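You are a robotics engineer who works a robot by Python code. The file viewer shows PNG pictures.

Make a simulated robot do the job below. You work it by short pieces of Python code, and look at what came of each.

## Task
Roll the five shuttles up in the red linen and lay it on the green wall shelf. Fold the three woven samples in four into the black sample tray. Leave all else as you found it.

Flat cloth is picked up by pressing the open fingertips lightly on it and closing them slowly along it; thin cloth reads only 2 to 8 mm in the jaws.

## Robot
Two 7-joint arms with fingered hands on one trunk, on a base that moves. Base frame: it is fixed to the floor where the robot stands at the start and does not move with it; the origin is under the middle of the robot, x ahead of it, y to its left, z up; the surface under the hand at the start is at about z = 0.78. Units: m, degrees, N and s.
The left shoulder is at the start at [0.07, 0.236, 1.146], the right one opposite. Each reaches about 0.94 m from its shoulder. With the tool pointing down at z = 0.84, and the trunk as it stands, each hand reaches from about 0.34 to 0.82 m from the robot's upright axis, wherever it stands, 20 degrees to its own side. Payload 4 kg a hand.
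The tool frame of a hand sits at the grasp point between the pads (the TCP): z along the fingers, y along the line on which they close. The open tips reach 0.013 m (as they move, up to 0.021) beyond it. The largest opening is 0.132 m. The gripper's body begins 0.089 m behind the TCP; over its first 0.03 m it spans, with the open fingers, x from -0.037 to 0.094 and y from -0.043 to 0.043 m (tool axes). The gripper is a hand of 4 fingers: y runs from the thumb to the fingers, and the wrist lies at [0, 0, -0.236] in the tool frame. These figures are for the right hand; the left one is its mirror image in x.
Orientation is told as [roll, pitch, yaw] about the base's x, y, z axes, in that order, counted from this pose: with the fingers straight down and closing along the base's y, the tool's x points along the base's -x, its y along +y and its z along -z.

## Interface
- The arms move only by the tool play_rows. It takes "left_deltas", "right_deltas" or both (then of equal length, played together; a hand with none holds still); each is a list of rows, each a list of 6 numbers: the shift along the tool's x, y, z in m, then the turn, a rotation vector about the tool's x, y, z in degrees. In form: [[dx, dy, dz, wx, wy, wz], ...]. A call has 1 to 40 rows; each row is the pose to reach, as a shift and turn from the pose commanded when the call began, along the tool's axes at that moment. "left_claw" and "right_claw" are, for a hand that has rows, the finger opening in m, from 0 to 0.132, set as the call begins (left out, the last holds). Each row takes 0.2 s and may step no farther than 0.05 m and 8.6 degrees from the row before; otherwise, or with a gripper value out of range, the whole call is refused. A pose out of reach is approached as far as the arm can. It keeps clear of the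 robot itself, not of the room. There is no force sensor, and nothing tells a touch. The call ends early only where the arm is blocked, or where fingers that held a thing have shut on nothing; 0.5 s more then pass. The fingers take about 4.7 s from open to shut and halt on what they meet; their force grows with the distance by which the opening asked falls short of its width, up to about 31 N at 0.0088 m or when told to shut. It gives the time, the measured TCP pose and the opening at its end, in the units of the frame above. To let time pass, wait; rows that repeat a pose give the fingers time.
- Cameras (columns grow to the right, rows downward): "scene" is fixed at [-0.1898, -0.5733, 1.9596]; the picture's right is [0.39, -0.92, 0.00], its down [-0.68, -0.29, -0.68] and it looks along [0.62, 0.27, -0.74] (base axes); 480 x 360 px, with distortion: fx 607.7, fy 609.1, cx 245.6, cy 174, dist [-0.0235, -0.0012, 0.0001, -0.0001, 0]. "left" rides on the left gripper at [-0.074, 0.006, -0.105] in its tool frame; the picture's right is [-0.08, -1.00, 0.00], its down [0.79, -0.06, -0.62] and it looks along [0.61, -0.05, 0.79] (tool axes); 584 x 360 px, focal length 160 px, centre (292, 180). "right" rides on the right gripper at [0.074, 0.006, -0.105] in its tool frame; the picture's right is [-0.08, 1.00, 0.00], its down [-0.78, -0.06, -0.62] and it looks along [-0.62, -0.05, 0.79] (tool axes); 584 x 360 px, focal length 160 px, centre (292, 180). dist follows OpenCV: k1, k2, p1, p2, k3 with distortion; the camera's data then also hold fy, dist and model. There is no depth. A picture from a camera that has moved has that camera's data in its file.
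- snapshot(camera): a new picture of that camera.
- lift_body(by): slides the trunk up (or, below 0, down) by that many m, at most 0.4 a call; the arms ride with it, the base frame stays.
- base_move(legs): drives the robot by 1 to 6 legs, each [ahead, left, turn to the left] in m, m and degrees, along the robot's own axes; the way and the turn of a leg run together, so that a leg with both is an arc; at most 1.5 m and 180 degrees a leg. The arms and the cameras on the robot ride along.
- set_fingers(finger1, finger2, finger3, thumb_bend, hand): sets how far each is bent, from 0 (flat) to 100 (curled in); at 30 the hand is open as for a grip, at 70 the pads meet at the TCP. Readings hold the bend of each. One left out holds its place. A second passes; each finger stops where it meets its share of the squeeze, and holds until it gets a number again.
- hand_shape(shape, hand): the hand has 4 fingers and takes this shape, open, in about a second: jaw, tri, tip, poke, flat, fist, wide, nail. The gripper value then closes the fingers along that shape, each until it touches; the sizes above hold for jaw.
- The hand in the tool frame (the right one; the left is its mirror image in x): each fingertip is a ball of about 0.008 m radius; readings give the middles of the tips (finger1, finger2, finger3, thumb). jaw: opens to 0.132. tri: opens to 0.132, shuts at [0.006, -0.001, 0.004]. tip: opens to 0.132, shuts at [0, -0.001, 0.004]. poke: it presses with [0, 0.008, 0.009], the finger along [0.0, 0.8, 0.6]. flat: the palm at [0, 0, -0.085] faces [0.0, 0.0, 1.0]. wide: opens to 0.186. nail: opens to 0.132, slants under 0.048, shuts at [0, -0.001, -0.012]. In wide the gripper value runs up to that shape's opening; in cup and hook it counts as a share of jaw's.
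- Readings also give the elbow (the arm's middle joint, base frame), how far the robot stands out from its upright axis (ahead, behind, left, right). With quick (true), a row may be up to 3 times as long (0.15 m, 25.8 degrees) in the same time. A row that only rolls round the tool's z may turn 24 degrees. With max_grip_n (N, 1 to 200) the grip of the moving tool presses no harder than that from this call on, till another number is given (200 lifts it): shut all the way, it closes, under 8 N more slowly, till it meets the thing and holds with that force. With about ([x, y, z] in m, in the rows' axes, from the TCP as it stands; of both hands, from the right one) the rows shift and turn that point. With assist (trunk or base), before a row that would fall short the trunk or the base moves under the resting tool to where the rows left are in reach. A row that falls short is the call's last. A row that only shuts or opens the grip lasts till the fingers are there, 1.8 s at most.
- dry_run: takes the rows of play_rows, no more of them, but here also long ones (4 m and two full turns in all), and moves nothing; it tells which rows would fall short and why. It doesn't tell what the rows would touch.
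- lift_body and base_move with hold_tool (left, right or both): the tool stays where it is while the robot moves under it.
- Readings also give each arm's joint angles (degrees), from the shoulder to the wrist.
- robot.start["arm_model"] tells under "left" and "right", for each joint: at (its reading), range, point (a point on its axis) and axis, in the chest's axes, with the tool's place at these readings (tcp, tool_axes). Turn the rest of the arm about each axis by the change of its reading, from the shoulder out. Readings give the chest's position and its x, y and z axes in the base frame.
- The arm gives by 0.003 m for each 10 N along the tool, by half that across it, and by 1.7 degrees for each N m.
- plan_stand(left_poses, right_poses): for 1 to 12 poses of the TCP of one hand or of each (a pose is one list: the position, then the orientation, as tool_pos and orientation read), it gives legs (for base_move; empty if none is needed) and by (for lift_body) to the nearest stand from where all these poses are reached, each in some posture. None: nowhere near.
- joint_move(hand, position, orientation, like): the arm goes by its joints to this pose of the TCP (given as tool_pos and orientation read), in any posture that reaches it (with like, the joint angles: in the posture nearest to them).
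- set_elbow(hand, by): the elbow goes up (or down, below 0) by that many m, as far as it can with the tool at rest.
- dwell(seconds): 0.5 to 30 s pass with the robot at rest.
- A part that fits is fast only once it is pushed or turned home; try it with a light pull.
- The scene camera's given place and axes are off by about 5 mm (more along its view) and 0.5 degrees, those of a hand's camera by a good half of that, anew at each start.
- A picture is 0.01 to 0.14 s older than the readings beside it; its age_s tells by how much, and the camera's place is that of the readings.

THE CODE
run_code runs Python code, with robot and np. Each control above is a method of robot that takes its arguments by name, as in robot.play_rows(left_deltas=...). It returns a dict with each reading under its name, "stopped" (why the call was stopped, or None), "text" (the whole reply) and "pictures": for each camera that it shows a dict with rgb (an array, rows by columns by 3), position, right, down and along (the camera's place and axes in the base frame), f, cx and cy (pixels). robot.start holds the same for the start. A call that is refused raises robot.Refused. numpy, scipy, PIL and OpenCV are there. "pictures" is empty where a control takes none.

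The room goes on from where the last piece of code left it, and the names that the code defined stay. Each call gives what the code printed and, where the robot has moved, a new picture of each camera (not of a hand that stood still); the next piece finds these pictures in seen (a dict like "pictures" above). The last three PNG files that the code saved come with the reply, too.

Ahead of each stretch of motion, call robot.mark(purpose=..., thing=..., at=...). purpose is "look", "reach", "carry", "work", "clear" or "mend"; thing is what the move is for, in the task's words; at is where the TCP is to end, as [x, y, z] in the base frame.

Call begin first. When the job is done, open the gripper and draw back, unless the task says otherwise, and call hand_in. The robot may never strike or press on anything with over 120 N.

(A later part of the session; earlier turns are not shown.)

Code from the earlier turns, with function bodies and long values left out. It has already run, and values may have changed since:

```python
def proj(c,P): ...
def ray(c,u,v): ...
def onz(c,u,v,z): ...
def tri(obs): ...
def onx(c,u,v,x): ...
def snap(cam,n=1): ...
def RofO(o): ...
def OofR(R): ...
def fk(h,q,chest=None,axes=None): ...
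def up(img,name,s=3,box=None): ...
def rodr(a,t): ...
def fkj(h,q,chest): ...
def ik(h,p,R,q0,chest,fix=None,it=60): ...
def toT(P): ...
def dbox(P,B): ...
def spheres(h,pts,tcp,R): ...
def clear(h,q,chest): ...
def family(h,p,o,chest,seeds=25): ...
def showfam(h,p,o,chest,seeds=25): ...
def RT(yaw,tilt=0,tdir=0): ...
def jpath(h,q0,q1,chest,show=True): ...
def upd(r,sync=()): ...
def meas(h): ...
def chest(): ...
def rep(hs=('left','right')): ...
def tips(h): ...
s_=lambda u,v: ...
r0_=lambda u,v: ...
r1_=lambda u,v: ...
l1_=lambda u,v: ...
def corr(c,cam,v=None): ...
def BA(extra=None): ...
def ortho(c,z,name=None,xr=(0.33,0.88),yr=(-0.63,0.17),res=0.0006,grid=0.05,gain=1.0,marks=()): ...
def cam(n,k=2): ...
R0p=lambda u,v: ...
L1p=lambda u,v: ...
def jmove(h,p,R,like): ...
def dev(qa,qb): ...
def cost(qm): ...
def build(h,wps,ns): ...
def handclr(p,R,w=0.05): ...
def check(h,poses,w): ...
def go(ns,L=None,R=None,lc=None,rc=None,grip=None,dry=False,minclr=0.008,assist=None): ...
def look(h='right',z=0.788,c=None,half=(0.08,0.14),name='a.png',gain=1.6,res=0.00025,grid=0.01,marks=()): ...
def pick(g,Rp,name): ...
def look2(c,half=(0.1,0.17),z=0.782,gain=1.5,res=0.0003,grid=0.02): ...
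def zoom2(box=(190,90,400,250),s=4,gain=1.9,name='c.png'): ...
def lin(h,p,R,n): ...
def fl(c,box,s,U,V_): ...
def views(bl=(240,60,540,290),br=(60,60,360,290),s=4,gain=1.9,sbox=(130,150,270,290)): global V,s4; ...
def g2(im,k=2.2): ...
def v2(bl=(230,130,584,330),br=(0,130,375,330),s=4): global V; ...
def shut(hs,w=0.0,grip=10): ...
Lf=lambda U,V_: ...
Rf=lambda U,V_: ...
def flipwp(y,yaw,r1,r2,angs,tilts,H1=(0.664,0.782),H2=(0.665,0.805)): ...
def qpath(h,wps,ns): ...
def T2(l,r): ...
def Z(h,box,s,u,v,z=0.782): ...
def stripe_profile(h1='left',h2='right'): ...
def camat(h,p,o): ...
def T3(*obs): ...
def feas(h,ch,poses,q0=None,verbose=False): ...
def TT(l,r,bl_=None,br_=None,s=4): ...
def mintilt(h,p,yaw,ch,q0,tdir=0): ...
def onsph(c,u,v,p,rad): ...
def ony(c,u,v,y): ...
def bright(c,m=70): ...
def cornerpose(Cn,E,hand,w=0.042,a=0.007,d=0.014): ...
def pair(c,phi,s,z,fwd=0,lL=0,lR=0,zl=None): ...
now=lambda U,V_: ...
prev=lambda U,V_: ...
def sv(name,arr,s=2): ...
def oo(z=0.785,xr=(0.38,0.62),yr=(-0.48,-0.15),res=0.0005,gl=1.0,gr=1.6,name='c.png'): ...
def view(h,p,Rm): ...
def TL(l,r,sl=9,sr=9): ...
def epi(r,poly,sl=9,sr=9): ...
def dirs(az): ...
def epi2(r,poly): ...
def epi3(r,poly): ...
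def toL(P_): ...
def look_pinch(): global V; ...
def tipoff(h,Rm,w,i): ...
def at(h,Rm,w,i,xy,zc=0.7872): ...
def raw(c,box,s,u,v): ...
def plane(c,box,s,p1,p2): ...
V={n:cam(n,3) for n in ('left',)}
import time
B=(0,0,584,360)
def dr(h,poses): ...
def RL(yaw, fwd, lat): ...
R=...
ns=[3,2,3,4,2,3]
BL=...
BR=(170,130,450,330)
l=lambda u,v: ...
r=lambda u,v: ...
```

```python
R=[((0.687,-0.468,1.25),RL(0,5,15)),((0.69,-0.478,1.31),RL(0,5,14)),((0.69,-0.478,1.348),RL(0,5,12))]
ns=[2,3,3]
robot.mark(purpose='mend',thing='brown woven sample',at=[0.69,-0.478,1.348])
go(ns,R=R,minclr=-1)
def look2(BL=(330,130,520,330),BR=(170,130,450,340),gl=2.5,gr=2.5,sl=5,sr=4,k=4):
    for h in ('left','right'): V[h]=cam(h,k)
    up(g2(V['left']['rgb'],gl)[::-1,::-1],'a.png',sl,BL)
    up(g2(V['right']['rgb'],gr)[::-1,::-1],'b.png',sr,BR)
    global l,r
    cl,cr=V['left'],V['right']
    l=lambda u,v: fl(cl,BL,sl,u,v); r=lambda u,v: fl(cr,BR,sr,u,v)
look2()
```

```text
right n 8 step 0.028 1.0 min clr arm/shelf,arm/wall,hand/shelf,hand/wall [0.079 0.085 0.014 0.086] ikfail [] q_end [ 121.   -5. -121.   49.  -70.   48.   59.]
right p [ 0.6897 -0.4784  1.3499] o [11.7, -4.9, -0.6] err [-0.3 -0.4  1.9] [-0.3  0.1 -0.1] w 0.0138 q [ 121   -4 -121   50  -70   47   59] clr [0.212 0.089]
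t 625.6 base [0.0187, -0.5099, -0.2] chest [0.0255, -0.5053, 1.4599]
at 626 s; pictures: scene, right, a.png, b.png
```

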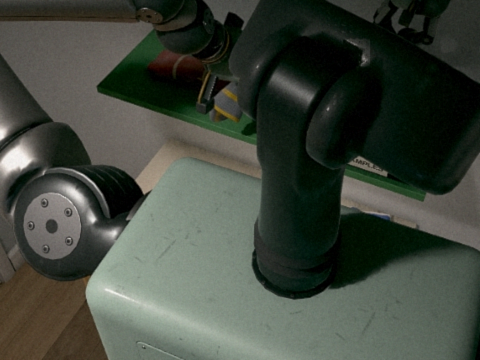

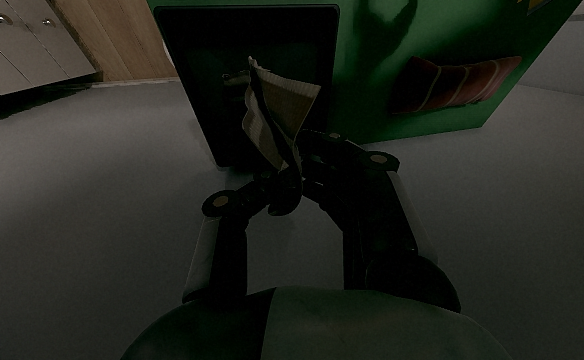

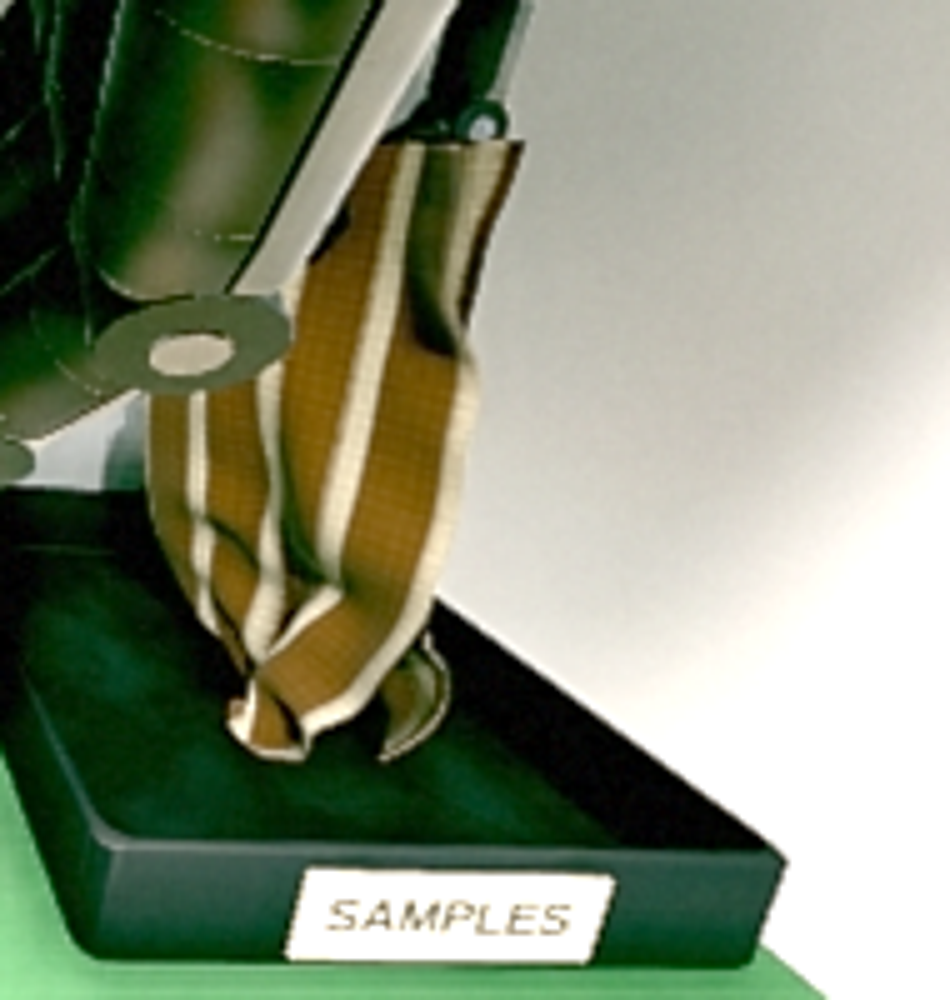

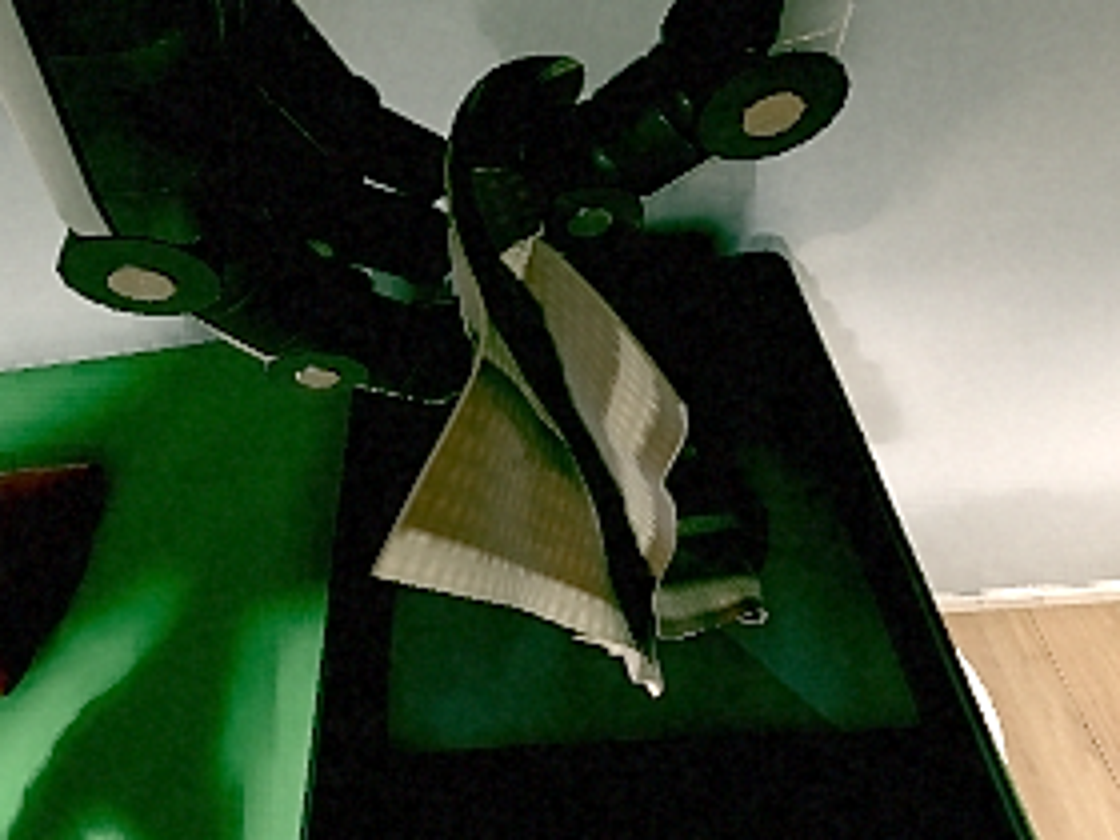

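```python
print(T3(l(300,755),r(658,695)),T3(l(385,760),r(760,620)),T3(l(470,370),r(640,640)))
R=[((0.688,-0.47,1.378),RL(0,5,10)),((0.685,-0.445,1.385),RL(0,5,8))]
ns=[2,3]
if go(ns,R=R,minclr=-1,dry=True):
    robot.mark(purpose='mend',thing='brown woven sample',at=[0.685,-0.445,1.385])
    go(ns,R=R,minclr=-1)
    look2(BL=(300,110,520,330),sl=4)
```

```text
(array([ 0.6368, -0.4869,  1.1542]), array([0.011, 0.011])) (array([ 0.6542, -0.5341,  1.139 ]), array([0.0069, 0.0069])) (array([ 0.6276, -0.4921,  1.3046]), array([0.0023, 0.0023]))
  right n 5 step 0.017 1.2 min clr arm/shelf,arm/wall,hand/shelf,hand/wall [0.22  0.086 0.155 0.087] ikfail [] q_end [ 124.  -19. -138.   35.  -68.   67.   59.]
  right n 5 step 0.017 1.2 min clr arm/shelf,arm/wall,hand/shelf,hand/wall [0.22  0.086 0.155 0.087] ikfail [] q_end [ 124.  -19. -138.   35.  -68.   67.   59.]
right p [ 0.6843 -0.4446  1.3876] o [7.9, -5.0, -0.6] err [-0.7  0.4  2.6] [-0.1 -0.  -0.3] w 0.0138 q [ 126  -17 -137   40  -65   65   63] clr [0.251 0.096]
t 627.6 base [0.0187, -0.5099, -0.2] chest [0.025, -0.5048, 1.4604]
at 629 s; pictures: scene, right, a.png, b.png
```

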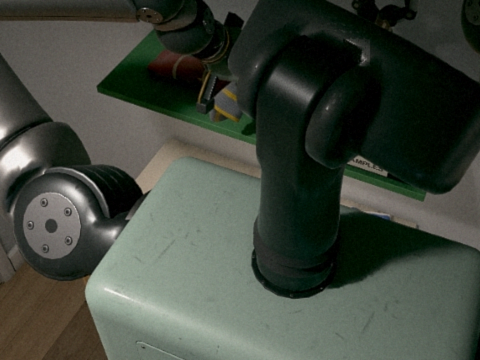

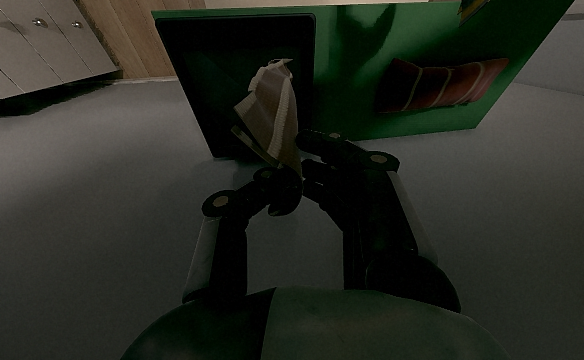

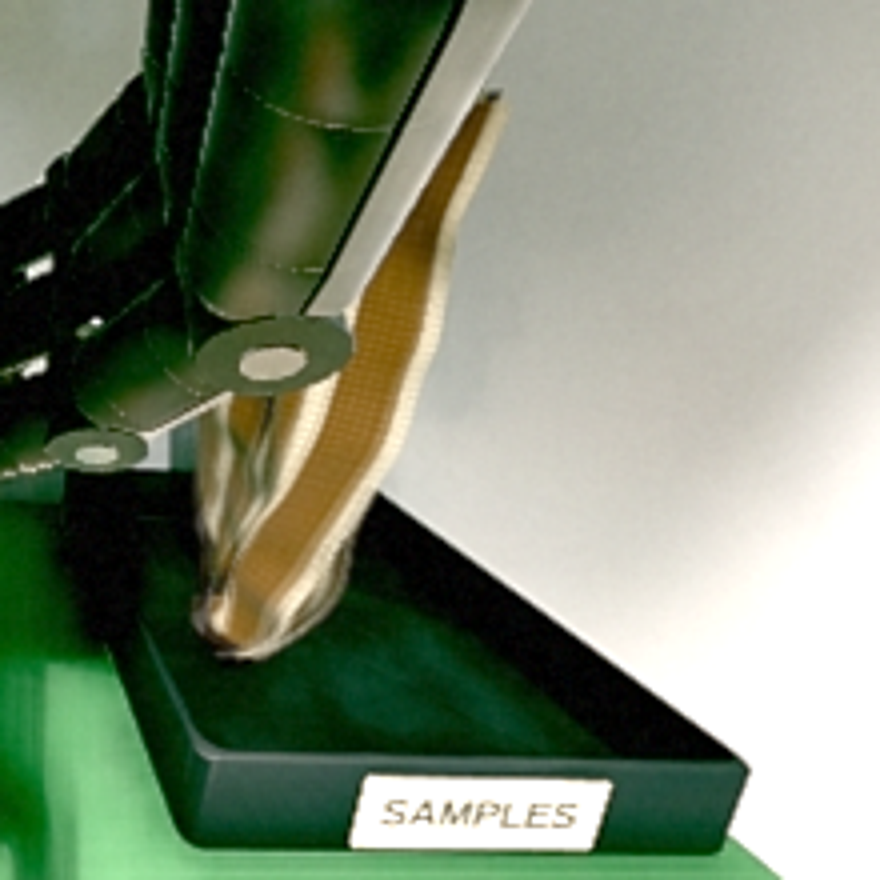

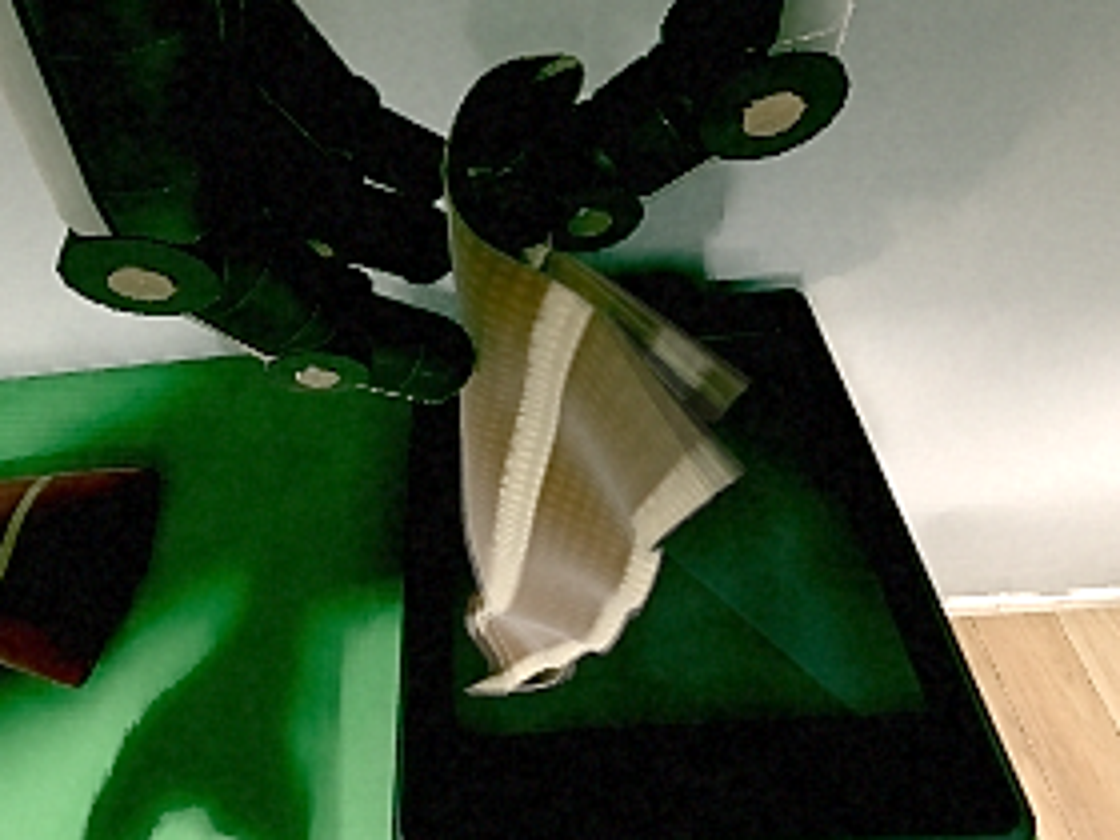

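```python
look2(BL=(320,190,440,310),sl=7,BR=(230,150,390,330),sr=5,k=2)
```

```text
at 630 s; pictures: a.png, b.png
```

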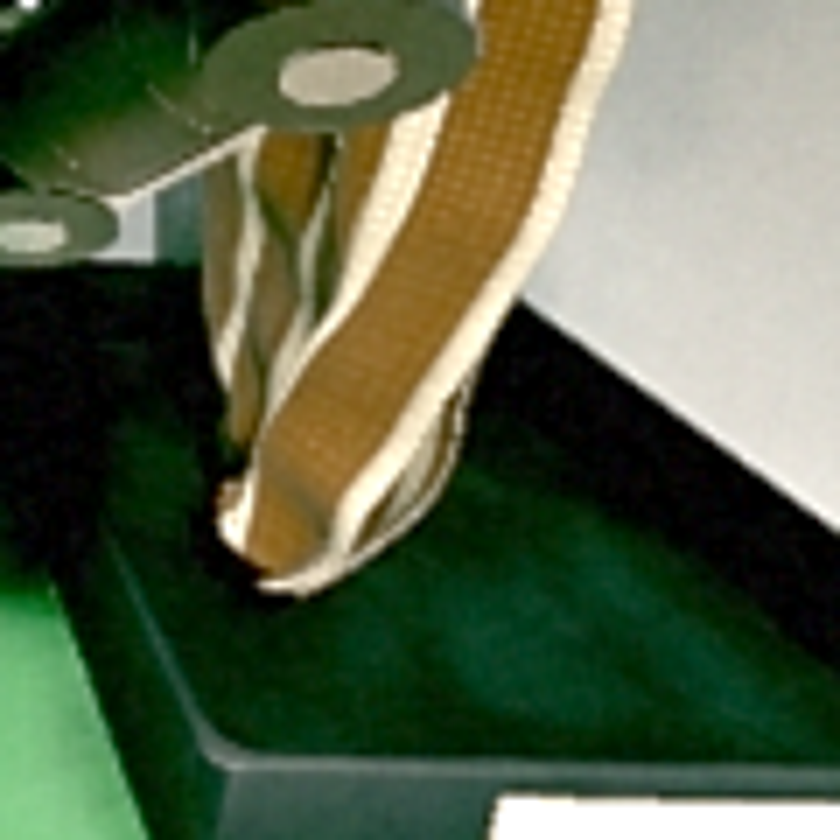

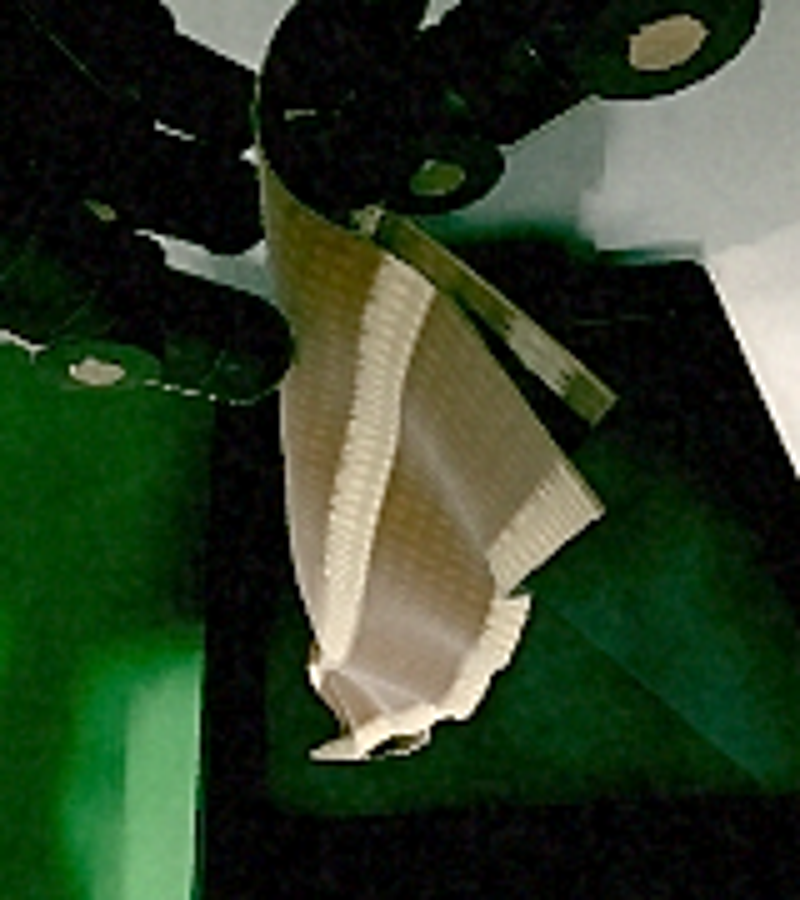

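```python
print(T3(l(262,582),r(312,757)),T3(l(222,520),r(312,675)),T3(l(440,490),r(430,740)))
print([ony(*l(235,455),y).round(3) for y in (-0.42,-0.43,-0.44,-0.45)])
```

```text
(array([ 0.6348, -0.4102,  1.1775]), array([0.0017, 0.0017])) (array([ 0.6567, -0.4115,  1.1764]), array([0.002, 0.002])) (array([ 0.6327, -0.4481,  1.2044]), array([0.0014, 0.0014]))
[array([ 0.673, -0.42 ,  1.184]), array([ 0.689, -0.43 ,  1.173]), array([ 0.705, -0.44 ,  1.162]), array([ 0.721, -0.45 ,  1.151])]
at 630 s; pictures: none, as the robot has not moved
```

```python
R=[((0.686,-0.46,1.357),RL(0,5,8)),((0.686,-0.48,1.32),RL(0,5,8)),((0.686,-0.515,1.28),RL(0,5,8)),((0.686,-0.538,1.248),RL(0,5,7)),((0.686,-0.53,1.222),RL(0,5,5)),((0.686,-0.505,1.20),RL(0,5,2))]
ns=[3,3,3,3,2,2]
if go(ns,R=R,dry=True,minclr=-1):
    robot.mark(purpose='work',thing='brown woven sample',at=[0.686,-0.505,1.20])
    go(ns,R=R,minclr=-1)
    look2(BL=(330,170,520,330),BR=(140,130,420,340))
    oo(1.15,(0.56,0.80),(-0.62,-0.36),0.0004,2.5,2.5)
```

```text
right n 16 step 0.020 1.8 min clr arm/shelf,arm/wall,hand/shelf,hand/wall [0.06  0.087 0.    0.088] ikfail [] q_end [ 111.   -5. -127.   58.  -62.   34.   66.]
  right n 16 step 0.020 1.8 min clr arm/shelf,arm/wall,hand/shelf,hand/wall [0.06  0.087 0.    0.088] ikfail [] q_end [ 111.   -5. -127.   58.  -62.   34.   66.]
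right p [ 0.6868 -0.5047  1.2026] o [2.1, -5.2, -0.2] err [0.8 0.3 2.6] [ 0.1 -0.2 -0.1] w 0.0138 q [ 111   -4 -125   58  -64   33   66] clr [0.067 0.091]
t 633.9 base [0.0187, -0.5099, -0.2] chest [0.0256, -0.5048, 1.4604]
at 634 s; pictures: scene, right, a.png, b.png, c.png
```

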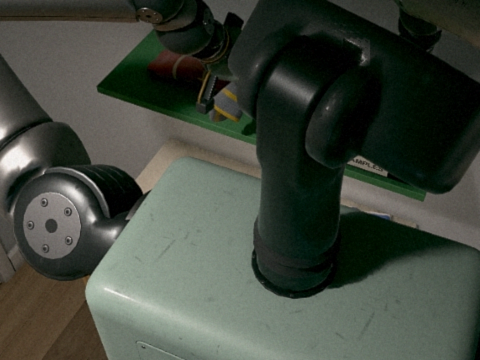

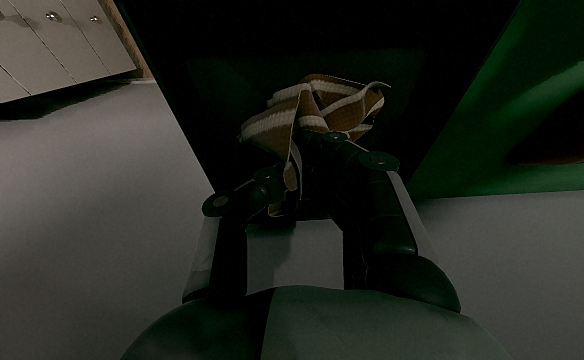

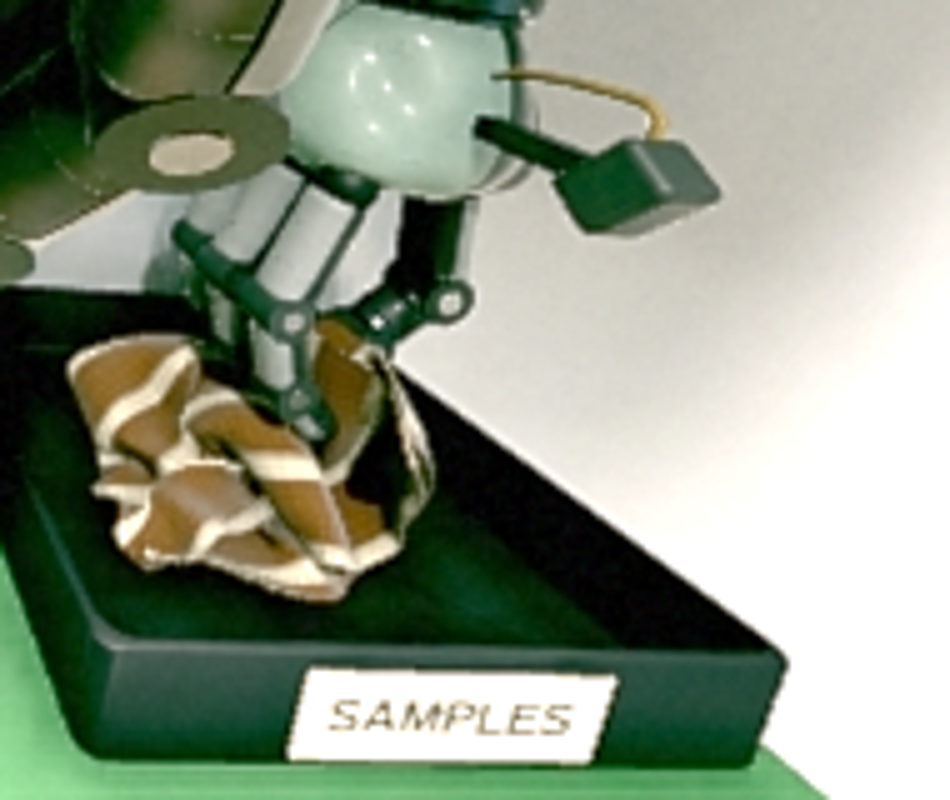

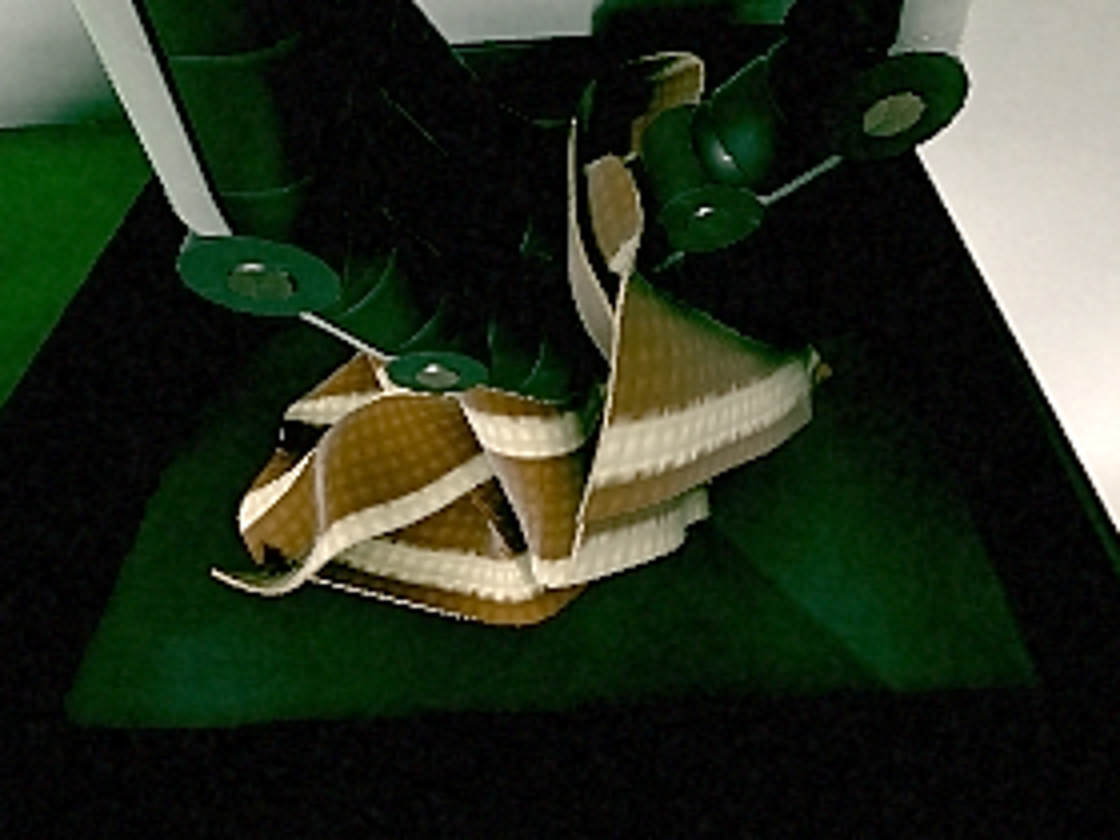

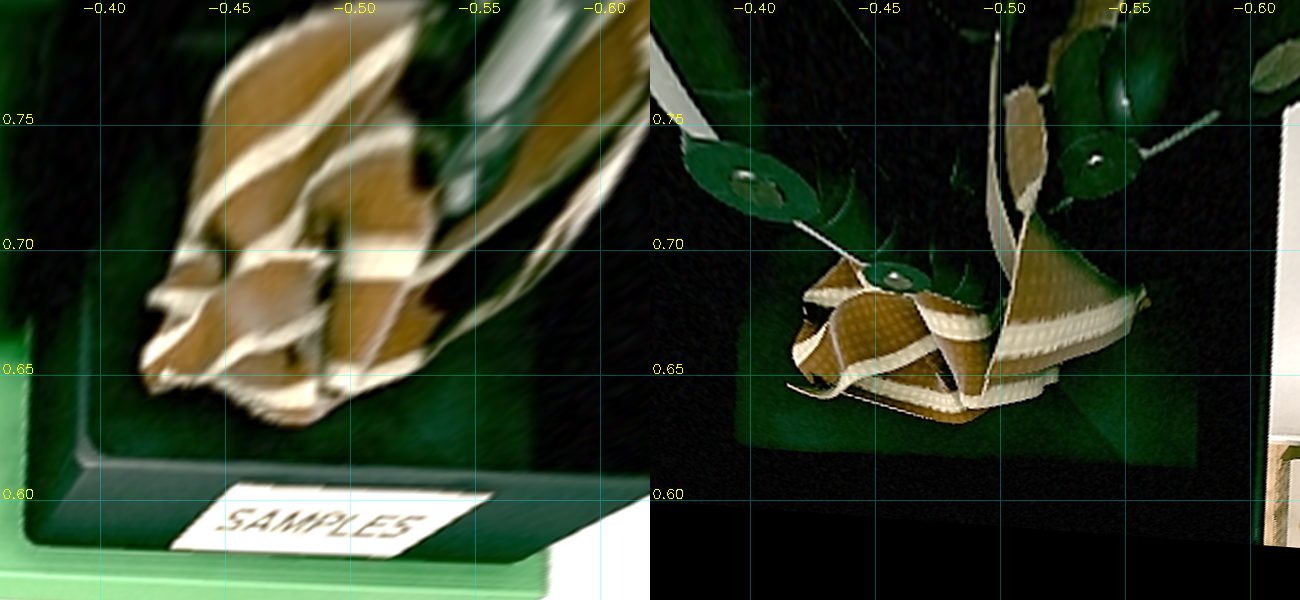

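```python
R=[((0.686,-0.50,1.26),RL(0,5,6)),((0.686,-0.505,1.34),RL(0,5,11)),((0.686,-0.55,1.405),RL(0,5,16))]
ns=[2,3,4]
robot.mark(purpose='mend',thing='brown woven sample',at=[0.686,-0.55,1.405])
go(ns,R=R,minclr=-1)
time.sleep(1.5)
look2(BL=(370,110,530,310),sl=5,BR=(240,130,400,330),sr=5,k=2)
```

```text
right n 9 step 0.037 2.5 min clr arm/shelf,arm/wall,hand/shelf,hand/wall [0.082 0.086 0.019 0.087] ikfail [] q_end [ 127.    7. -122.   57.  -69.   52.   55.]
right p [ 0.6849 -0.5496  1.4076] o [15.8, -5.2, -0.8] err [-1.1  0.4  2.6] [-0.2 -0.3 -0.1] w 0.0138 q [ 128    7 -122   59  -67   52   58] clr [0.269 0.091]
t 636.6 base [0.0187, -0.5099, -0.2] chest [0.0257, -0.5058, 1.461]
at 638 s; pictures: scene, right, a.png, b.png
```

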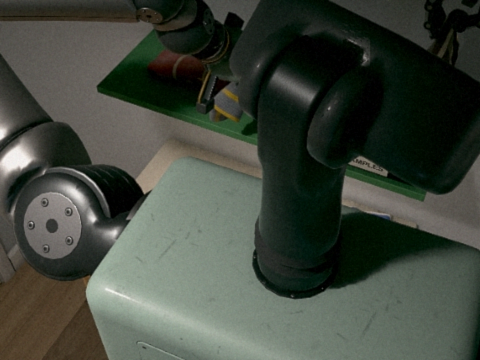

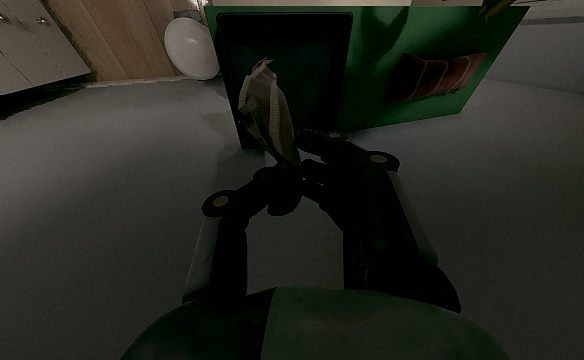

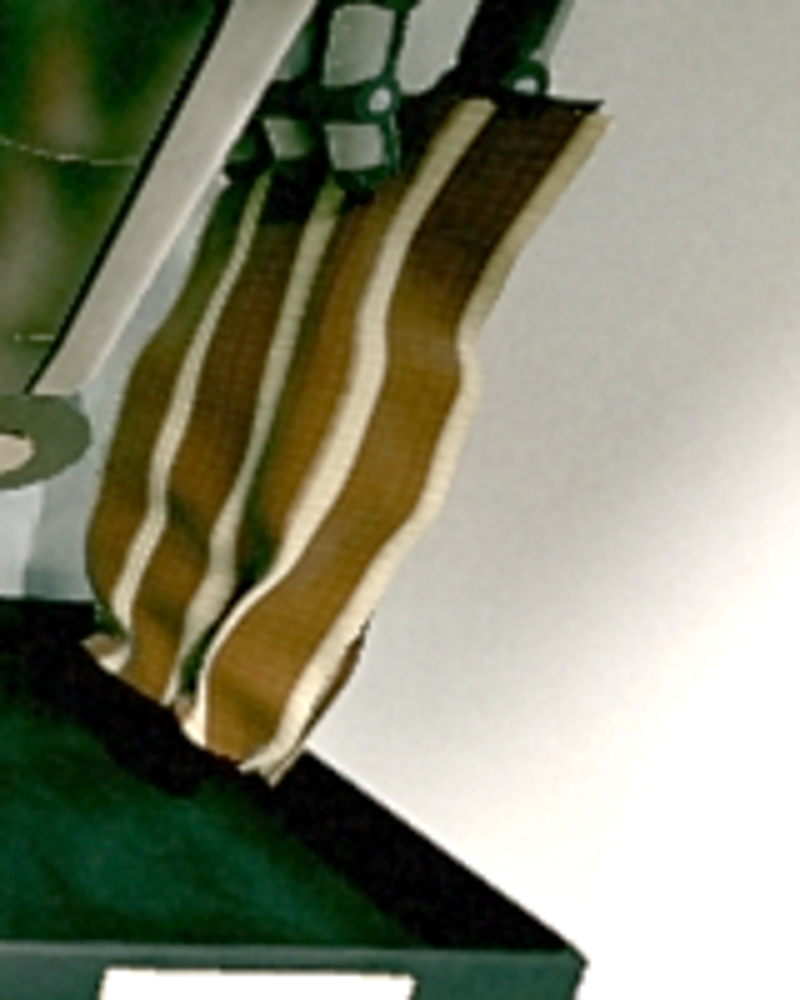

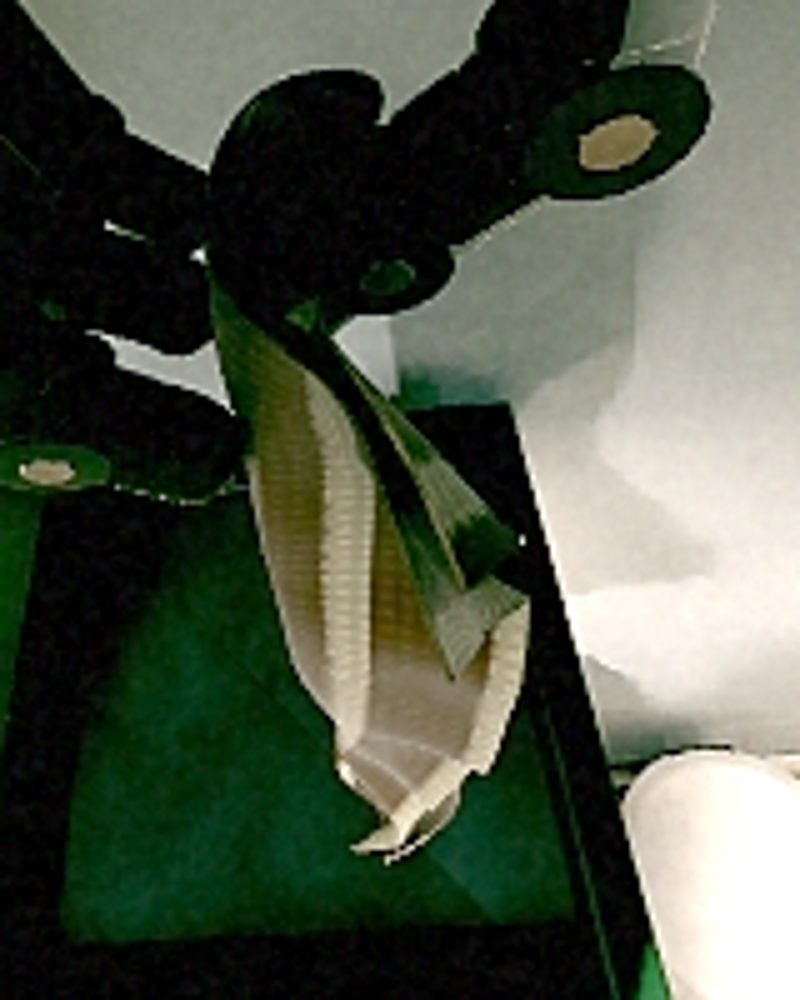

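```python
print(T3(l(240,765),r(352,848)),T3(l(275,785),r(388,862)))
R=[((0.688,-0.635,1.405),RL(0,5,18)),((0.688,-0.642,1.368),RL(0,5,18)),((0.688,-0.60,1.360),RL(0,5,18)),((0.688,-0.555,1.348),RL(0,5,18)),((0.688,-0.52,1.315),RL(0,5,18))]
ns=[3,3,3,3,3]
if go(ns,R=R,dry=True,minclr=-1):
    robot.mark(purpose='work',thing='brown woven sample',at=[0.688,-0.52,1.315])
    go(ns,R=R,minclr=-1)
    time.sleep(0.5)
    look2(BL=(350,150,530,330),sl=5,BR=(230,130,430,330),sr=5,k=2)
```

```text
(array([ 0.635 , -0.5152,  1.1983]), array([0.001, 0.001])) (array([ 0.6309, -0.5253,  1.1942]), array([0.0008, 0.0008]))
  right n 15 step 0.040 1.0 min clr arm/shelf,arm/wall,hand/shelf,hand/wall [0.17  0.081 0.106 0.082] ikfail [] q_end [ 118.   10. -117.   66.  -60.   40.   65.]
  right n 15 step 0.040 1.0 min clr arm/shelf,arm/wall,hand/shelf,hand/wall [0.17  0.081 0.106 0.082] ikfail [] q_end [ 118.   10. -117.   66.  -60.   40.   65.]
right p [ 0.6873 -0.5201  1.3168] o [17.6, -5.2, -1.0] err [-0.7 -0.1  1.8] [-0.4 -0.3 -0.3] w 0.0138 q [ 118   10 -116   66  -61   39   64] clr [0.177 0.089]
t 642.0 base [0.0187, -0.5099, -0.2] chest [0.0258, -0.5059, 1.4605]
at 642 s; pictures: scene, right, a.png, b.png
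```

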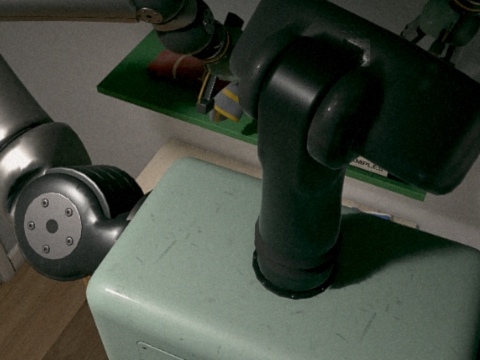

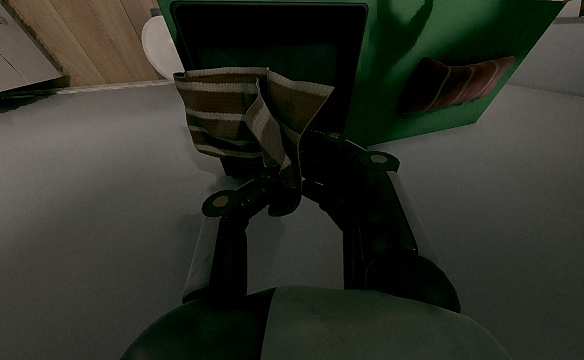

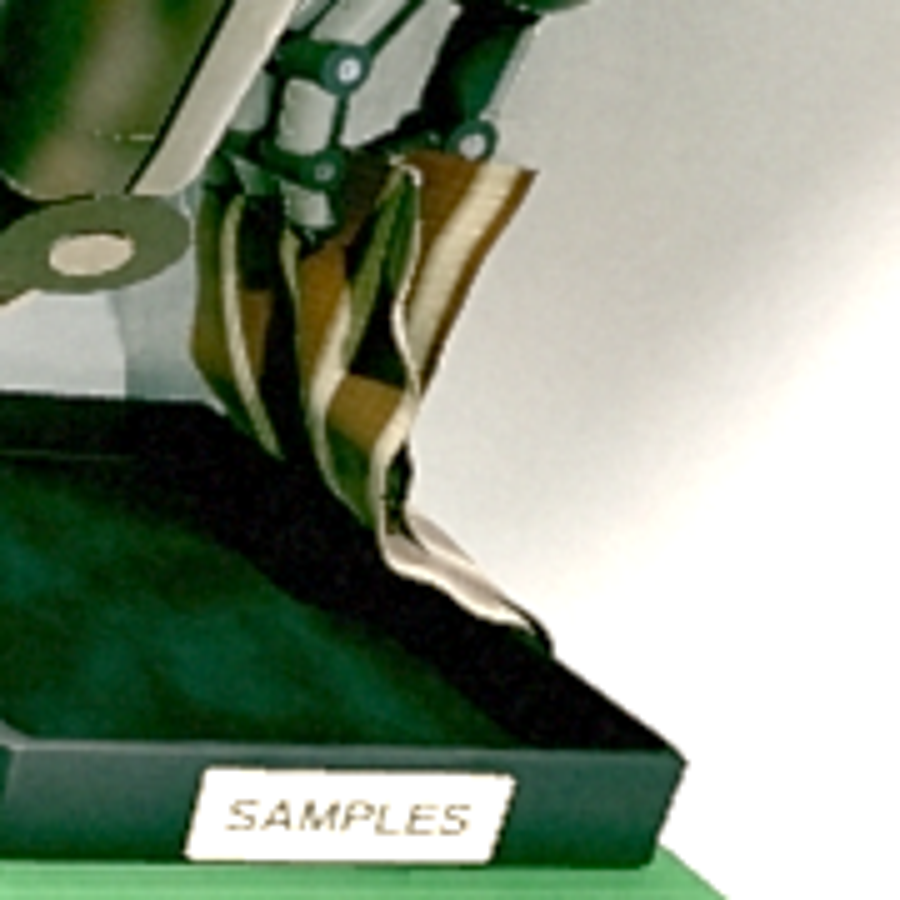

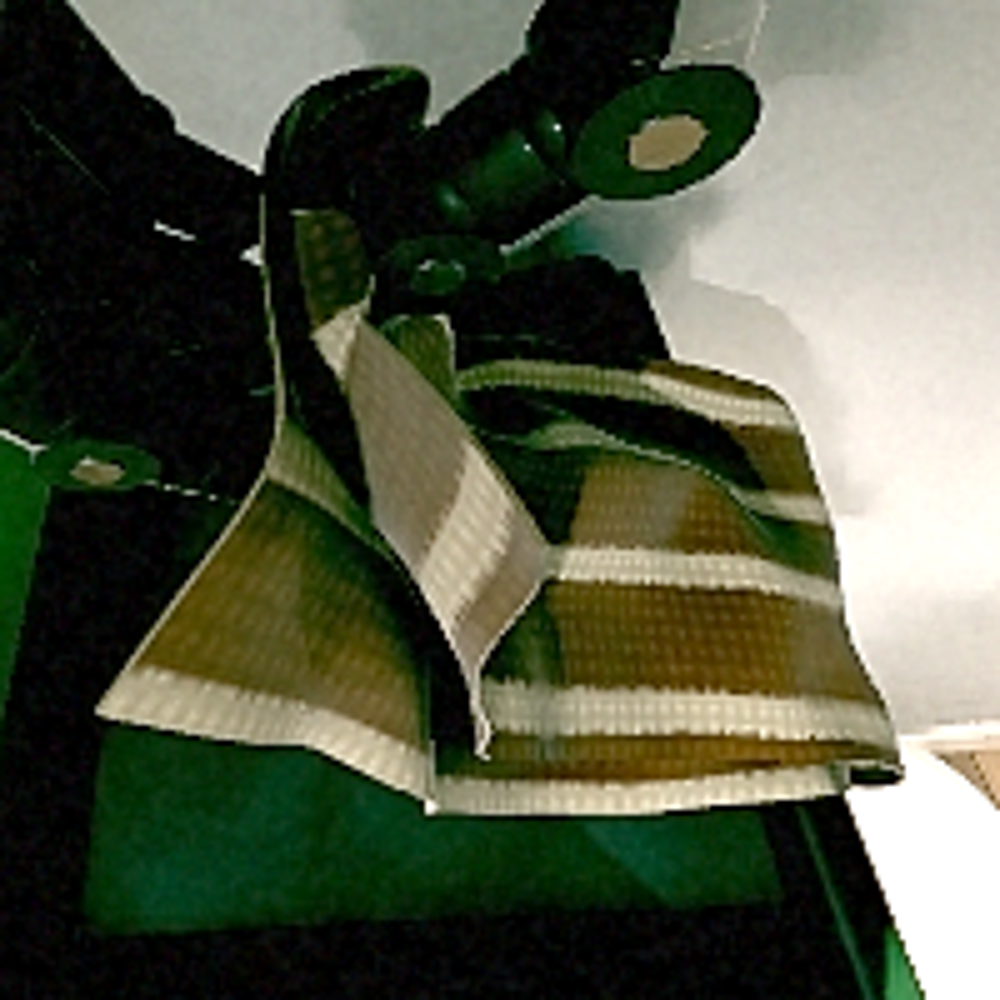

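```python
R=[((0.688,-0.475,1.283),RL(0,5,19)),((0.688,-0.435,1.268),RL(0,6,21)),((0.688,-0.41,1.262),RL(0,6,22))]
ns=[3,3,3]
if go(ns,R=R,dry=True,minclr=-1):
    robot.mark(purpose='work',thing='brown woven sample',at=[0.688,-0.41,1.262])
    go(ns,R=R,minclr=-1)
    time.sleep(0.5)
    look2(BL=(320,170,520,330),sl=5,BR=(230,120,490,330),sr=4,k=2)
```

```text
right n 9 step 0.023 0.9 min clr arm/shelf,arm/wall,hand/shelf,hand/wall [0.115 0.086 0.051 0.087] ikfail [] q_end [ 110.    0. -113.   59.  -55.   33.   71.]
  right n 9 step 0.023 0.9 min clr arm/shelf,arm/wall,hand/shelf,hand/wall [0.115 0.086 0.051 0.087] ikfail [] q_end [ 110.    0. -113.   59.  -55.   33.   71.]
right p [ 0.6888 -0.4098  1.2636] o [21.8, -6.0, -1.4] err [0.8 0.2 1.6] [-0.3 -0.1 -0.3] w 0.0138 q [ 110    0 -114   60  -54   33   72] clr [0.121 0.093]
t 644.3 base [0.0187, -0.5099, -0.2] chest [0.0257, -0.505, 1.4604]
at 645 s; pictures: scene, right, a.png, b.png
```

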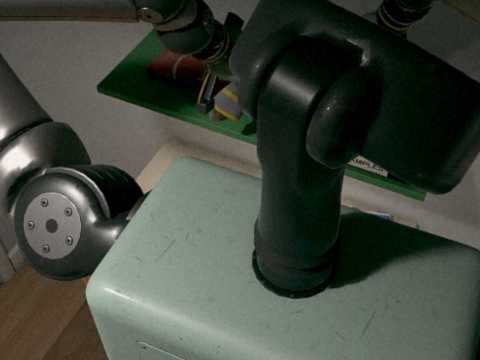

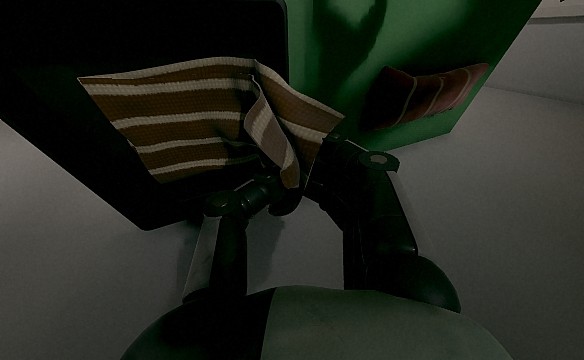

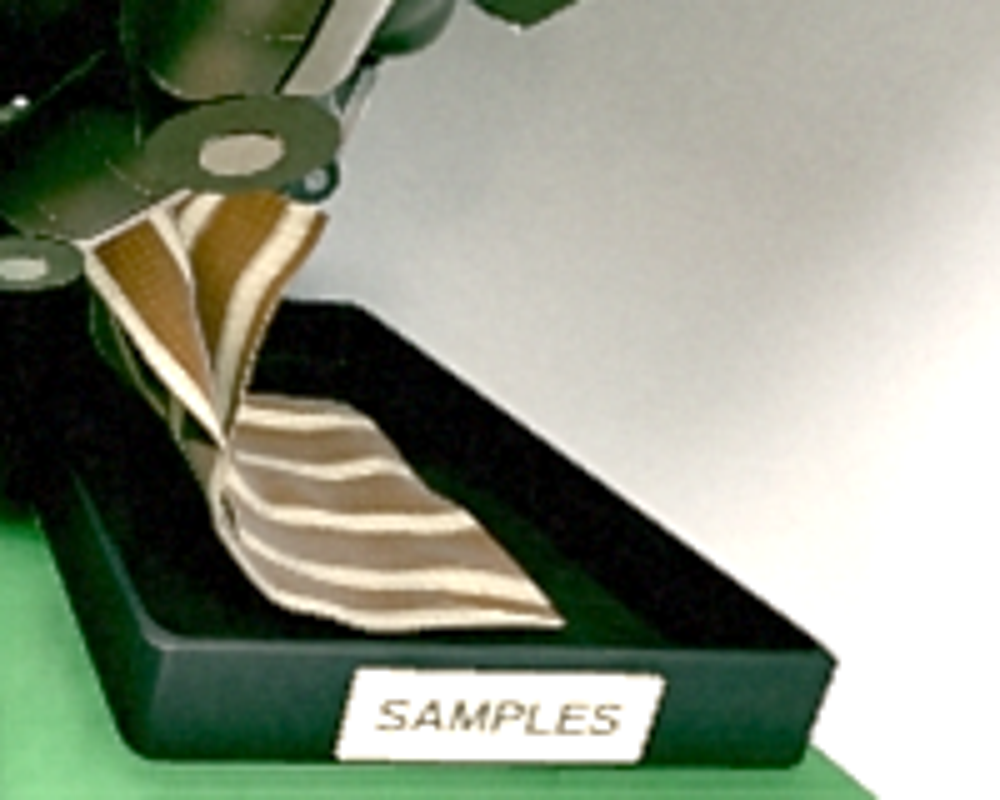

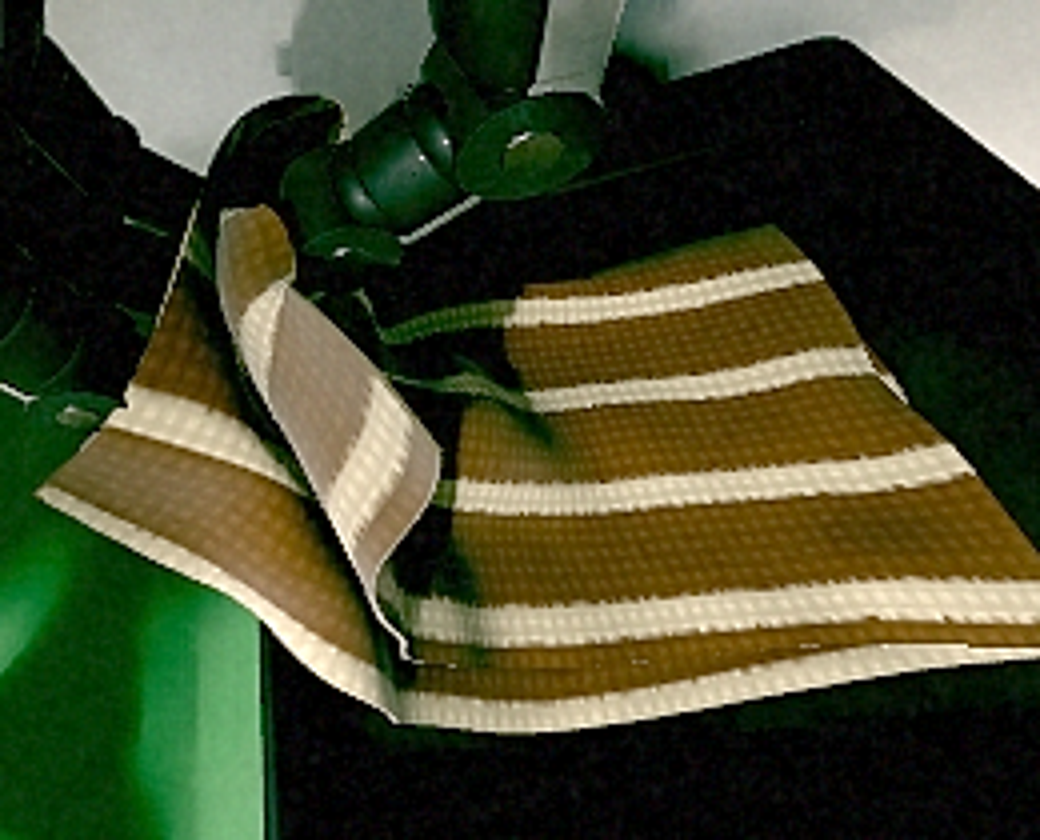

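```python
oo(1.149,(0.56,0.80),(-0.62,-0.36),0.0004,2.5,2.5)
print(T3(l(563,625),fl(V['right'],B,1,584-77,360-77)),T3(l(345,400),r(778,226)))
print('wing',T3(l(85,250),r(38,493)),'inner corner',T3(l(328,213),r(440,460)),'kink',T3(l(225,445),r(398,720)))
```

```text
(array([ 0.6248, -0.5486,  1.1448]), array([0.0016, 0.0016])) (array([ 0.7423, -0.5542,  1.1502]), array([0.0016, 0.0016]))
wing (array([ 0.6537, -0.3679,  1.2616]), array([0.0003, 0.0003])) inner corner (array([ 0.6356, -0.4381,  1.2843]), array([0.0019, 0.0019])) kink (array([ 0.6231, -0.4123,  1.2111]), array([0.0036, 0.0036]))
at 645 s; pictures: c.png
```

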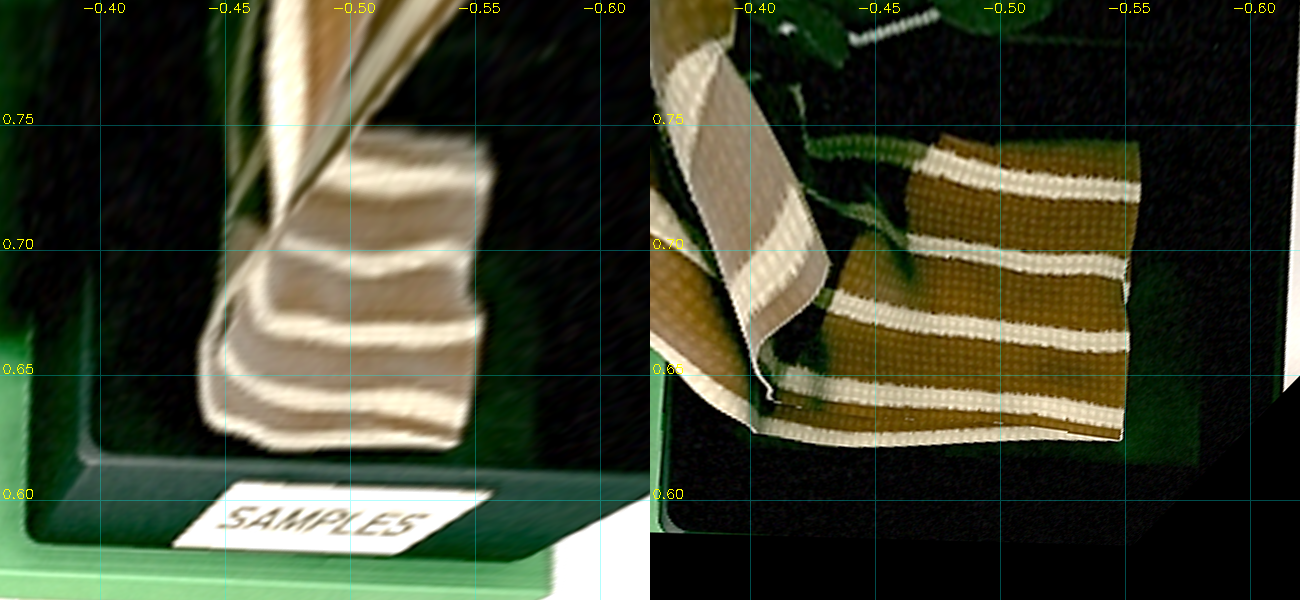

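```python
R=[((0.687,-0.428,1.238),RL(0,5,24)),((0.686,-0.46,1.212),RL(0,5,22)),((0.685,-0.495,1.188),RL(0,5,16)),((0.685,-0.521,1.172),RL(0,5,11))]
ns=[3,3,3,3]
if go(ns,R=R,dry=True,minclr=-1):
    robot.mark(purpose='work',thing='brown woven sample',at=[0.685,-0.521,1.172])
    go(ns,R=R,minclr=-1)
    look2(BL=(320,170,520,330),sl=5,BR=(110,120,420,330),sr=3.5,k=3)
    oo(1.153,(0.56,0.80),(-0.62,-0.36),0.0004,2.5,2.5)
```

```text
right n 12 step 0.015 2.3 min clr arm/shelf,arm/wall,hand/shelf,hand/wall [0.03  0.089 0.    0.089] ikfail [] q_end [ 107.    7. -121.   67.  -56.   27.   67.]
  right n 12 step 0.015 2.3 min clr arm/shelf,arm/wall,hand/shelf,hand/wall [0.03  0.089 0.    0.089] ikfail [] q_end [ 107.    7. -121.   67.  -56.   27.   67.]
right p [ 0.6853 -0.5211  1.1738] o [10.9, -5.0, -0.9] err [ 0.3 -0.1  1.8] [-0.1 -0.  -0.4] w 0.0138 q [ 107    7 -121   67  -56   27   67] clr [0.036 0.091]
t 647.4 base [0.0187, -0.5099, -0.2] chest [0.0256, -0.5054, 1.4609]
at 648 s; pictures: scene, right, a.png, b.png, c.png
```

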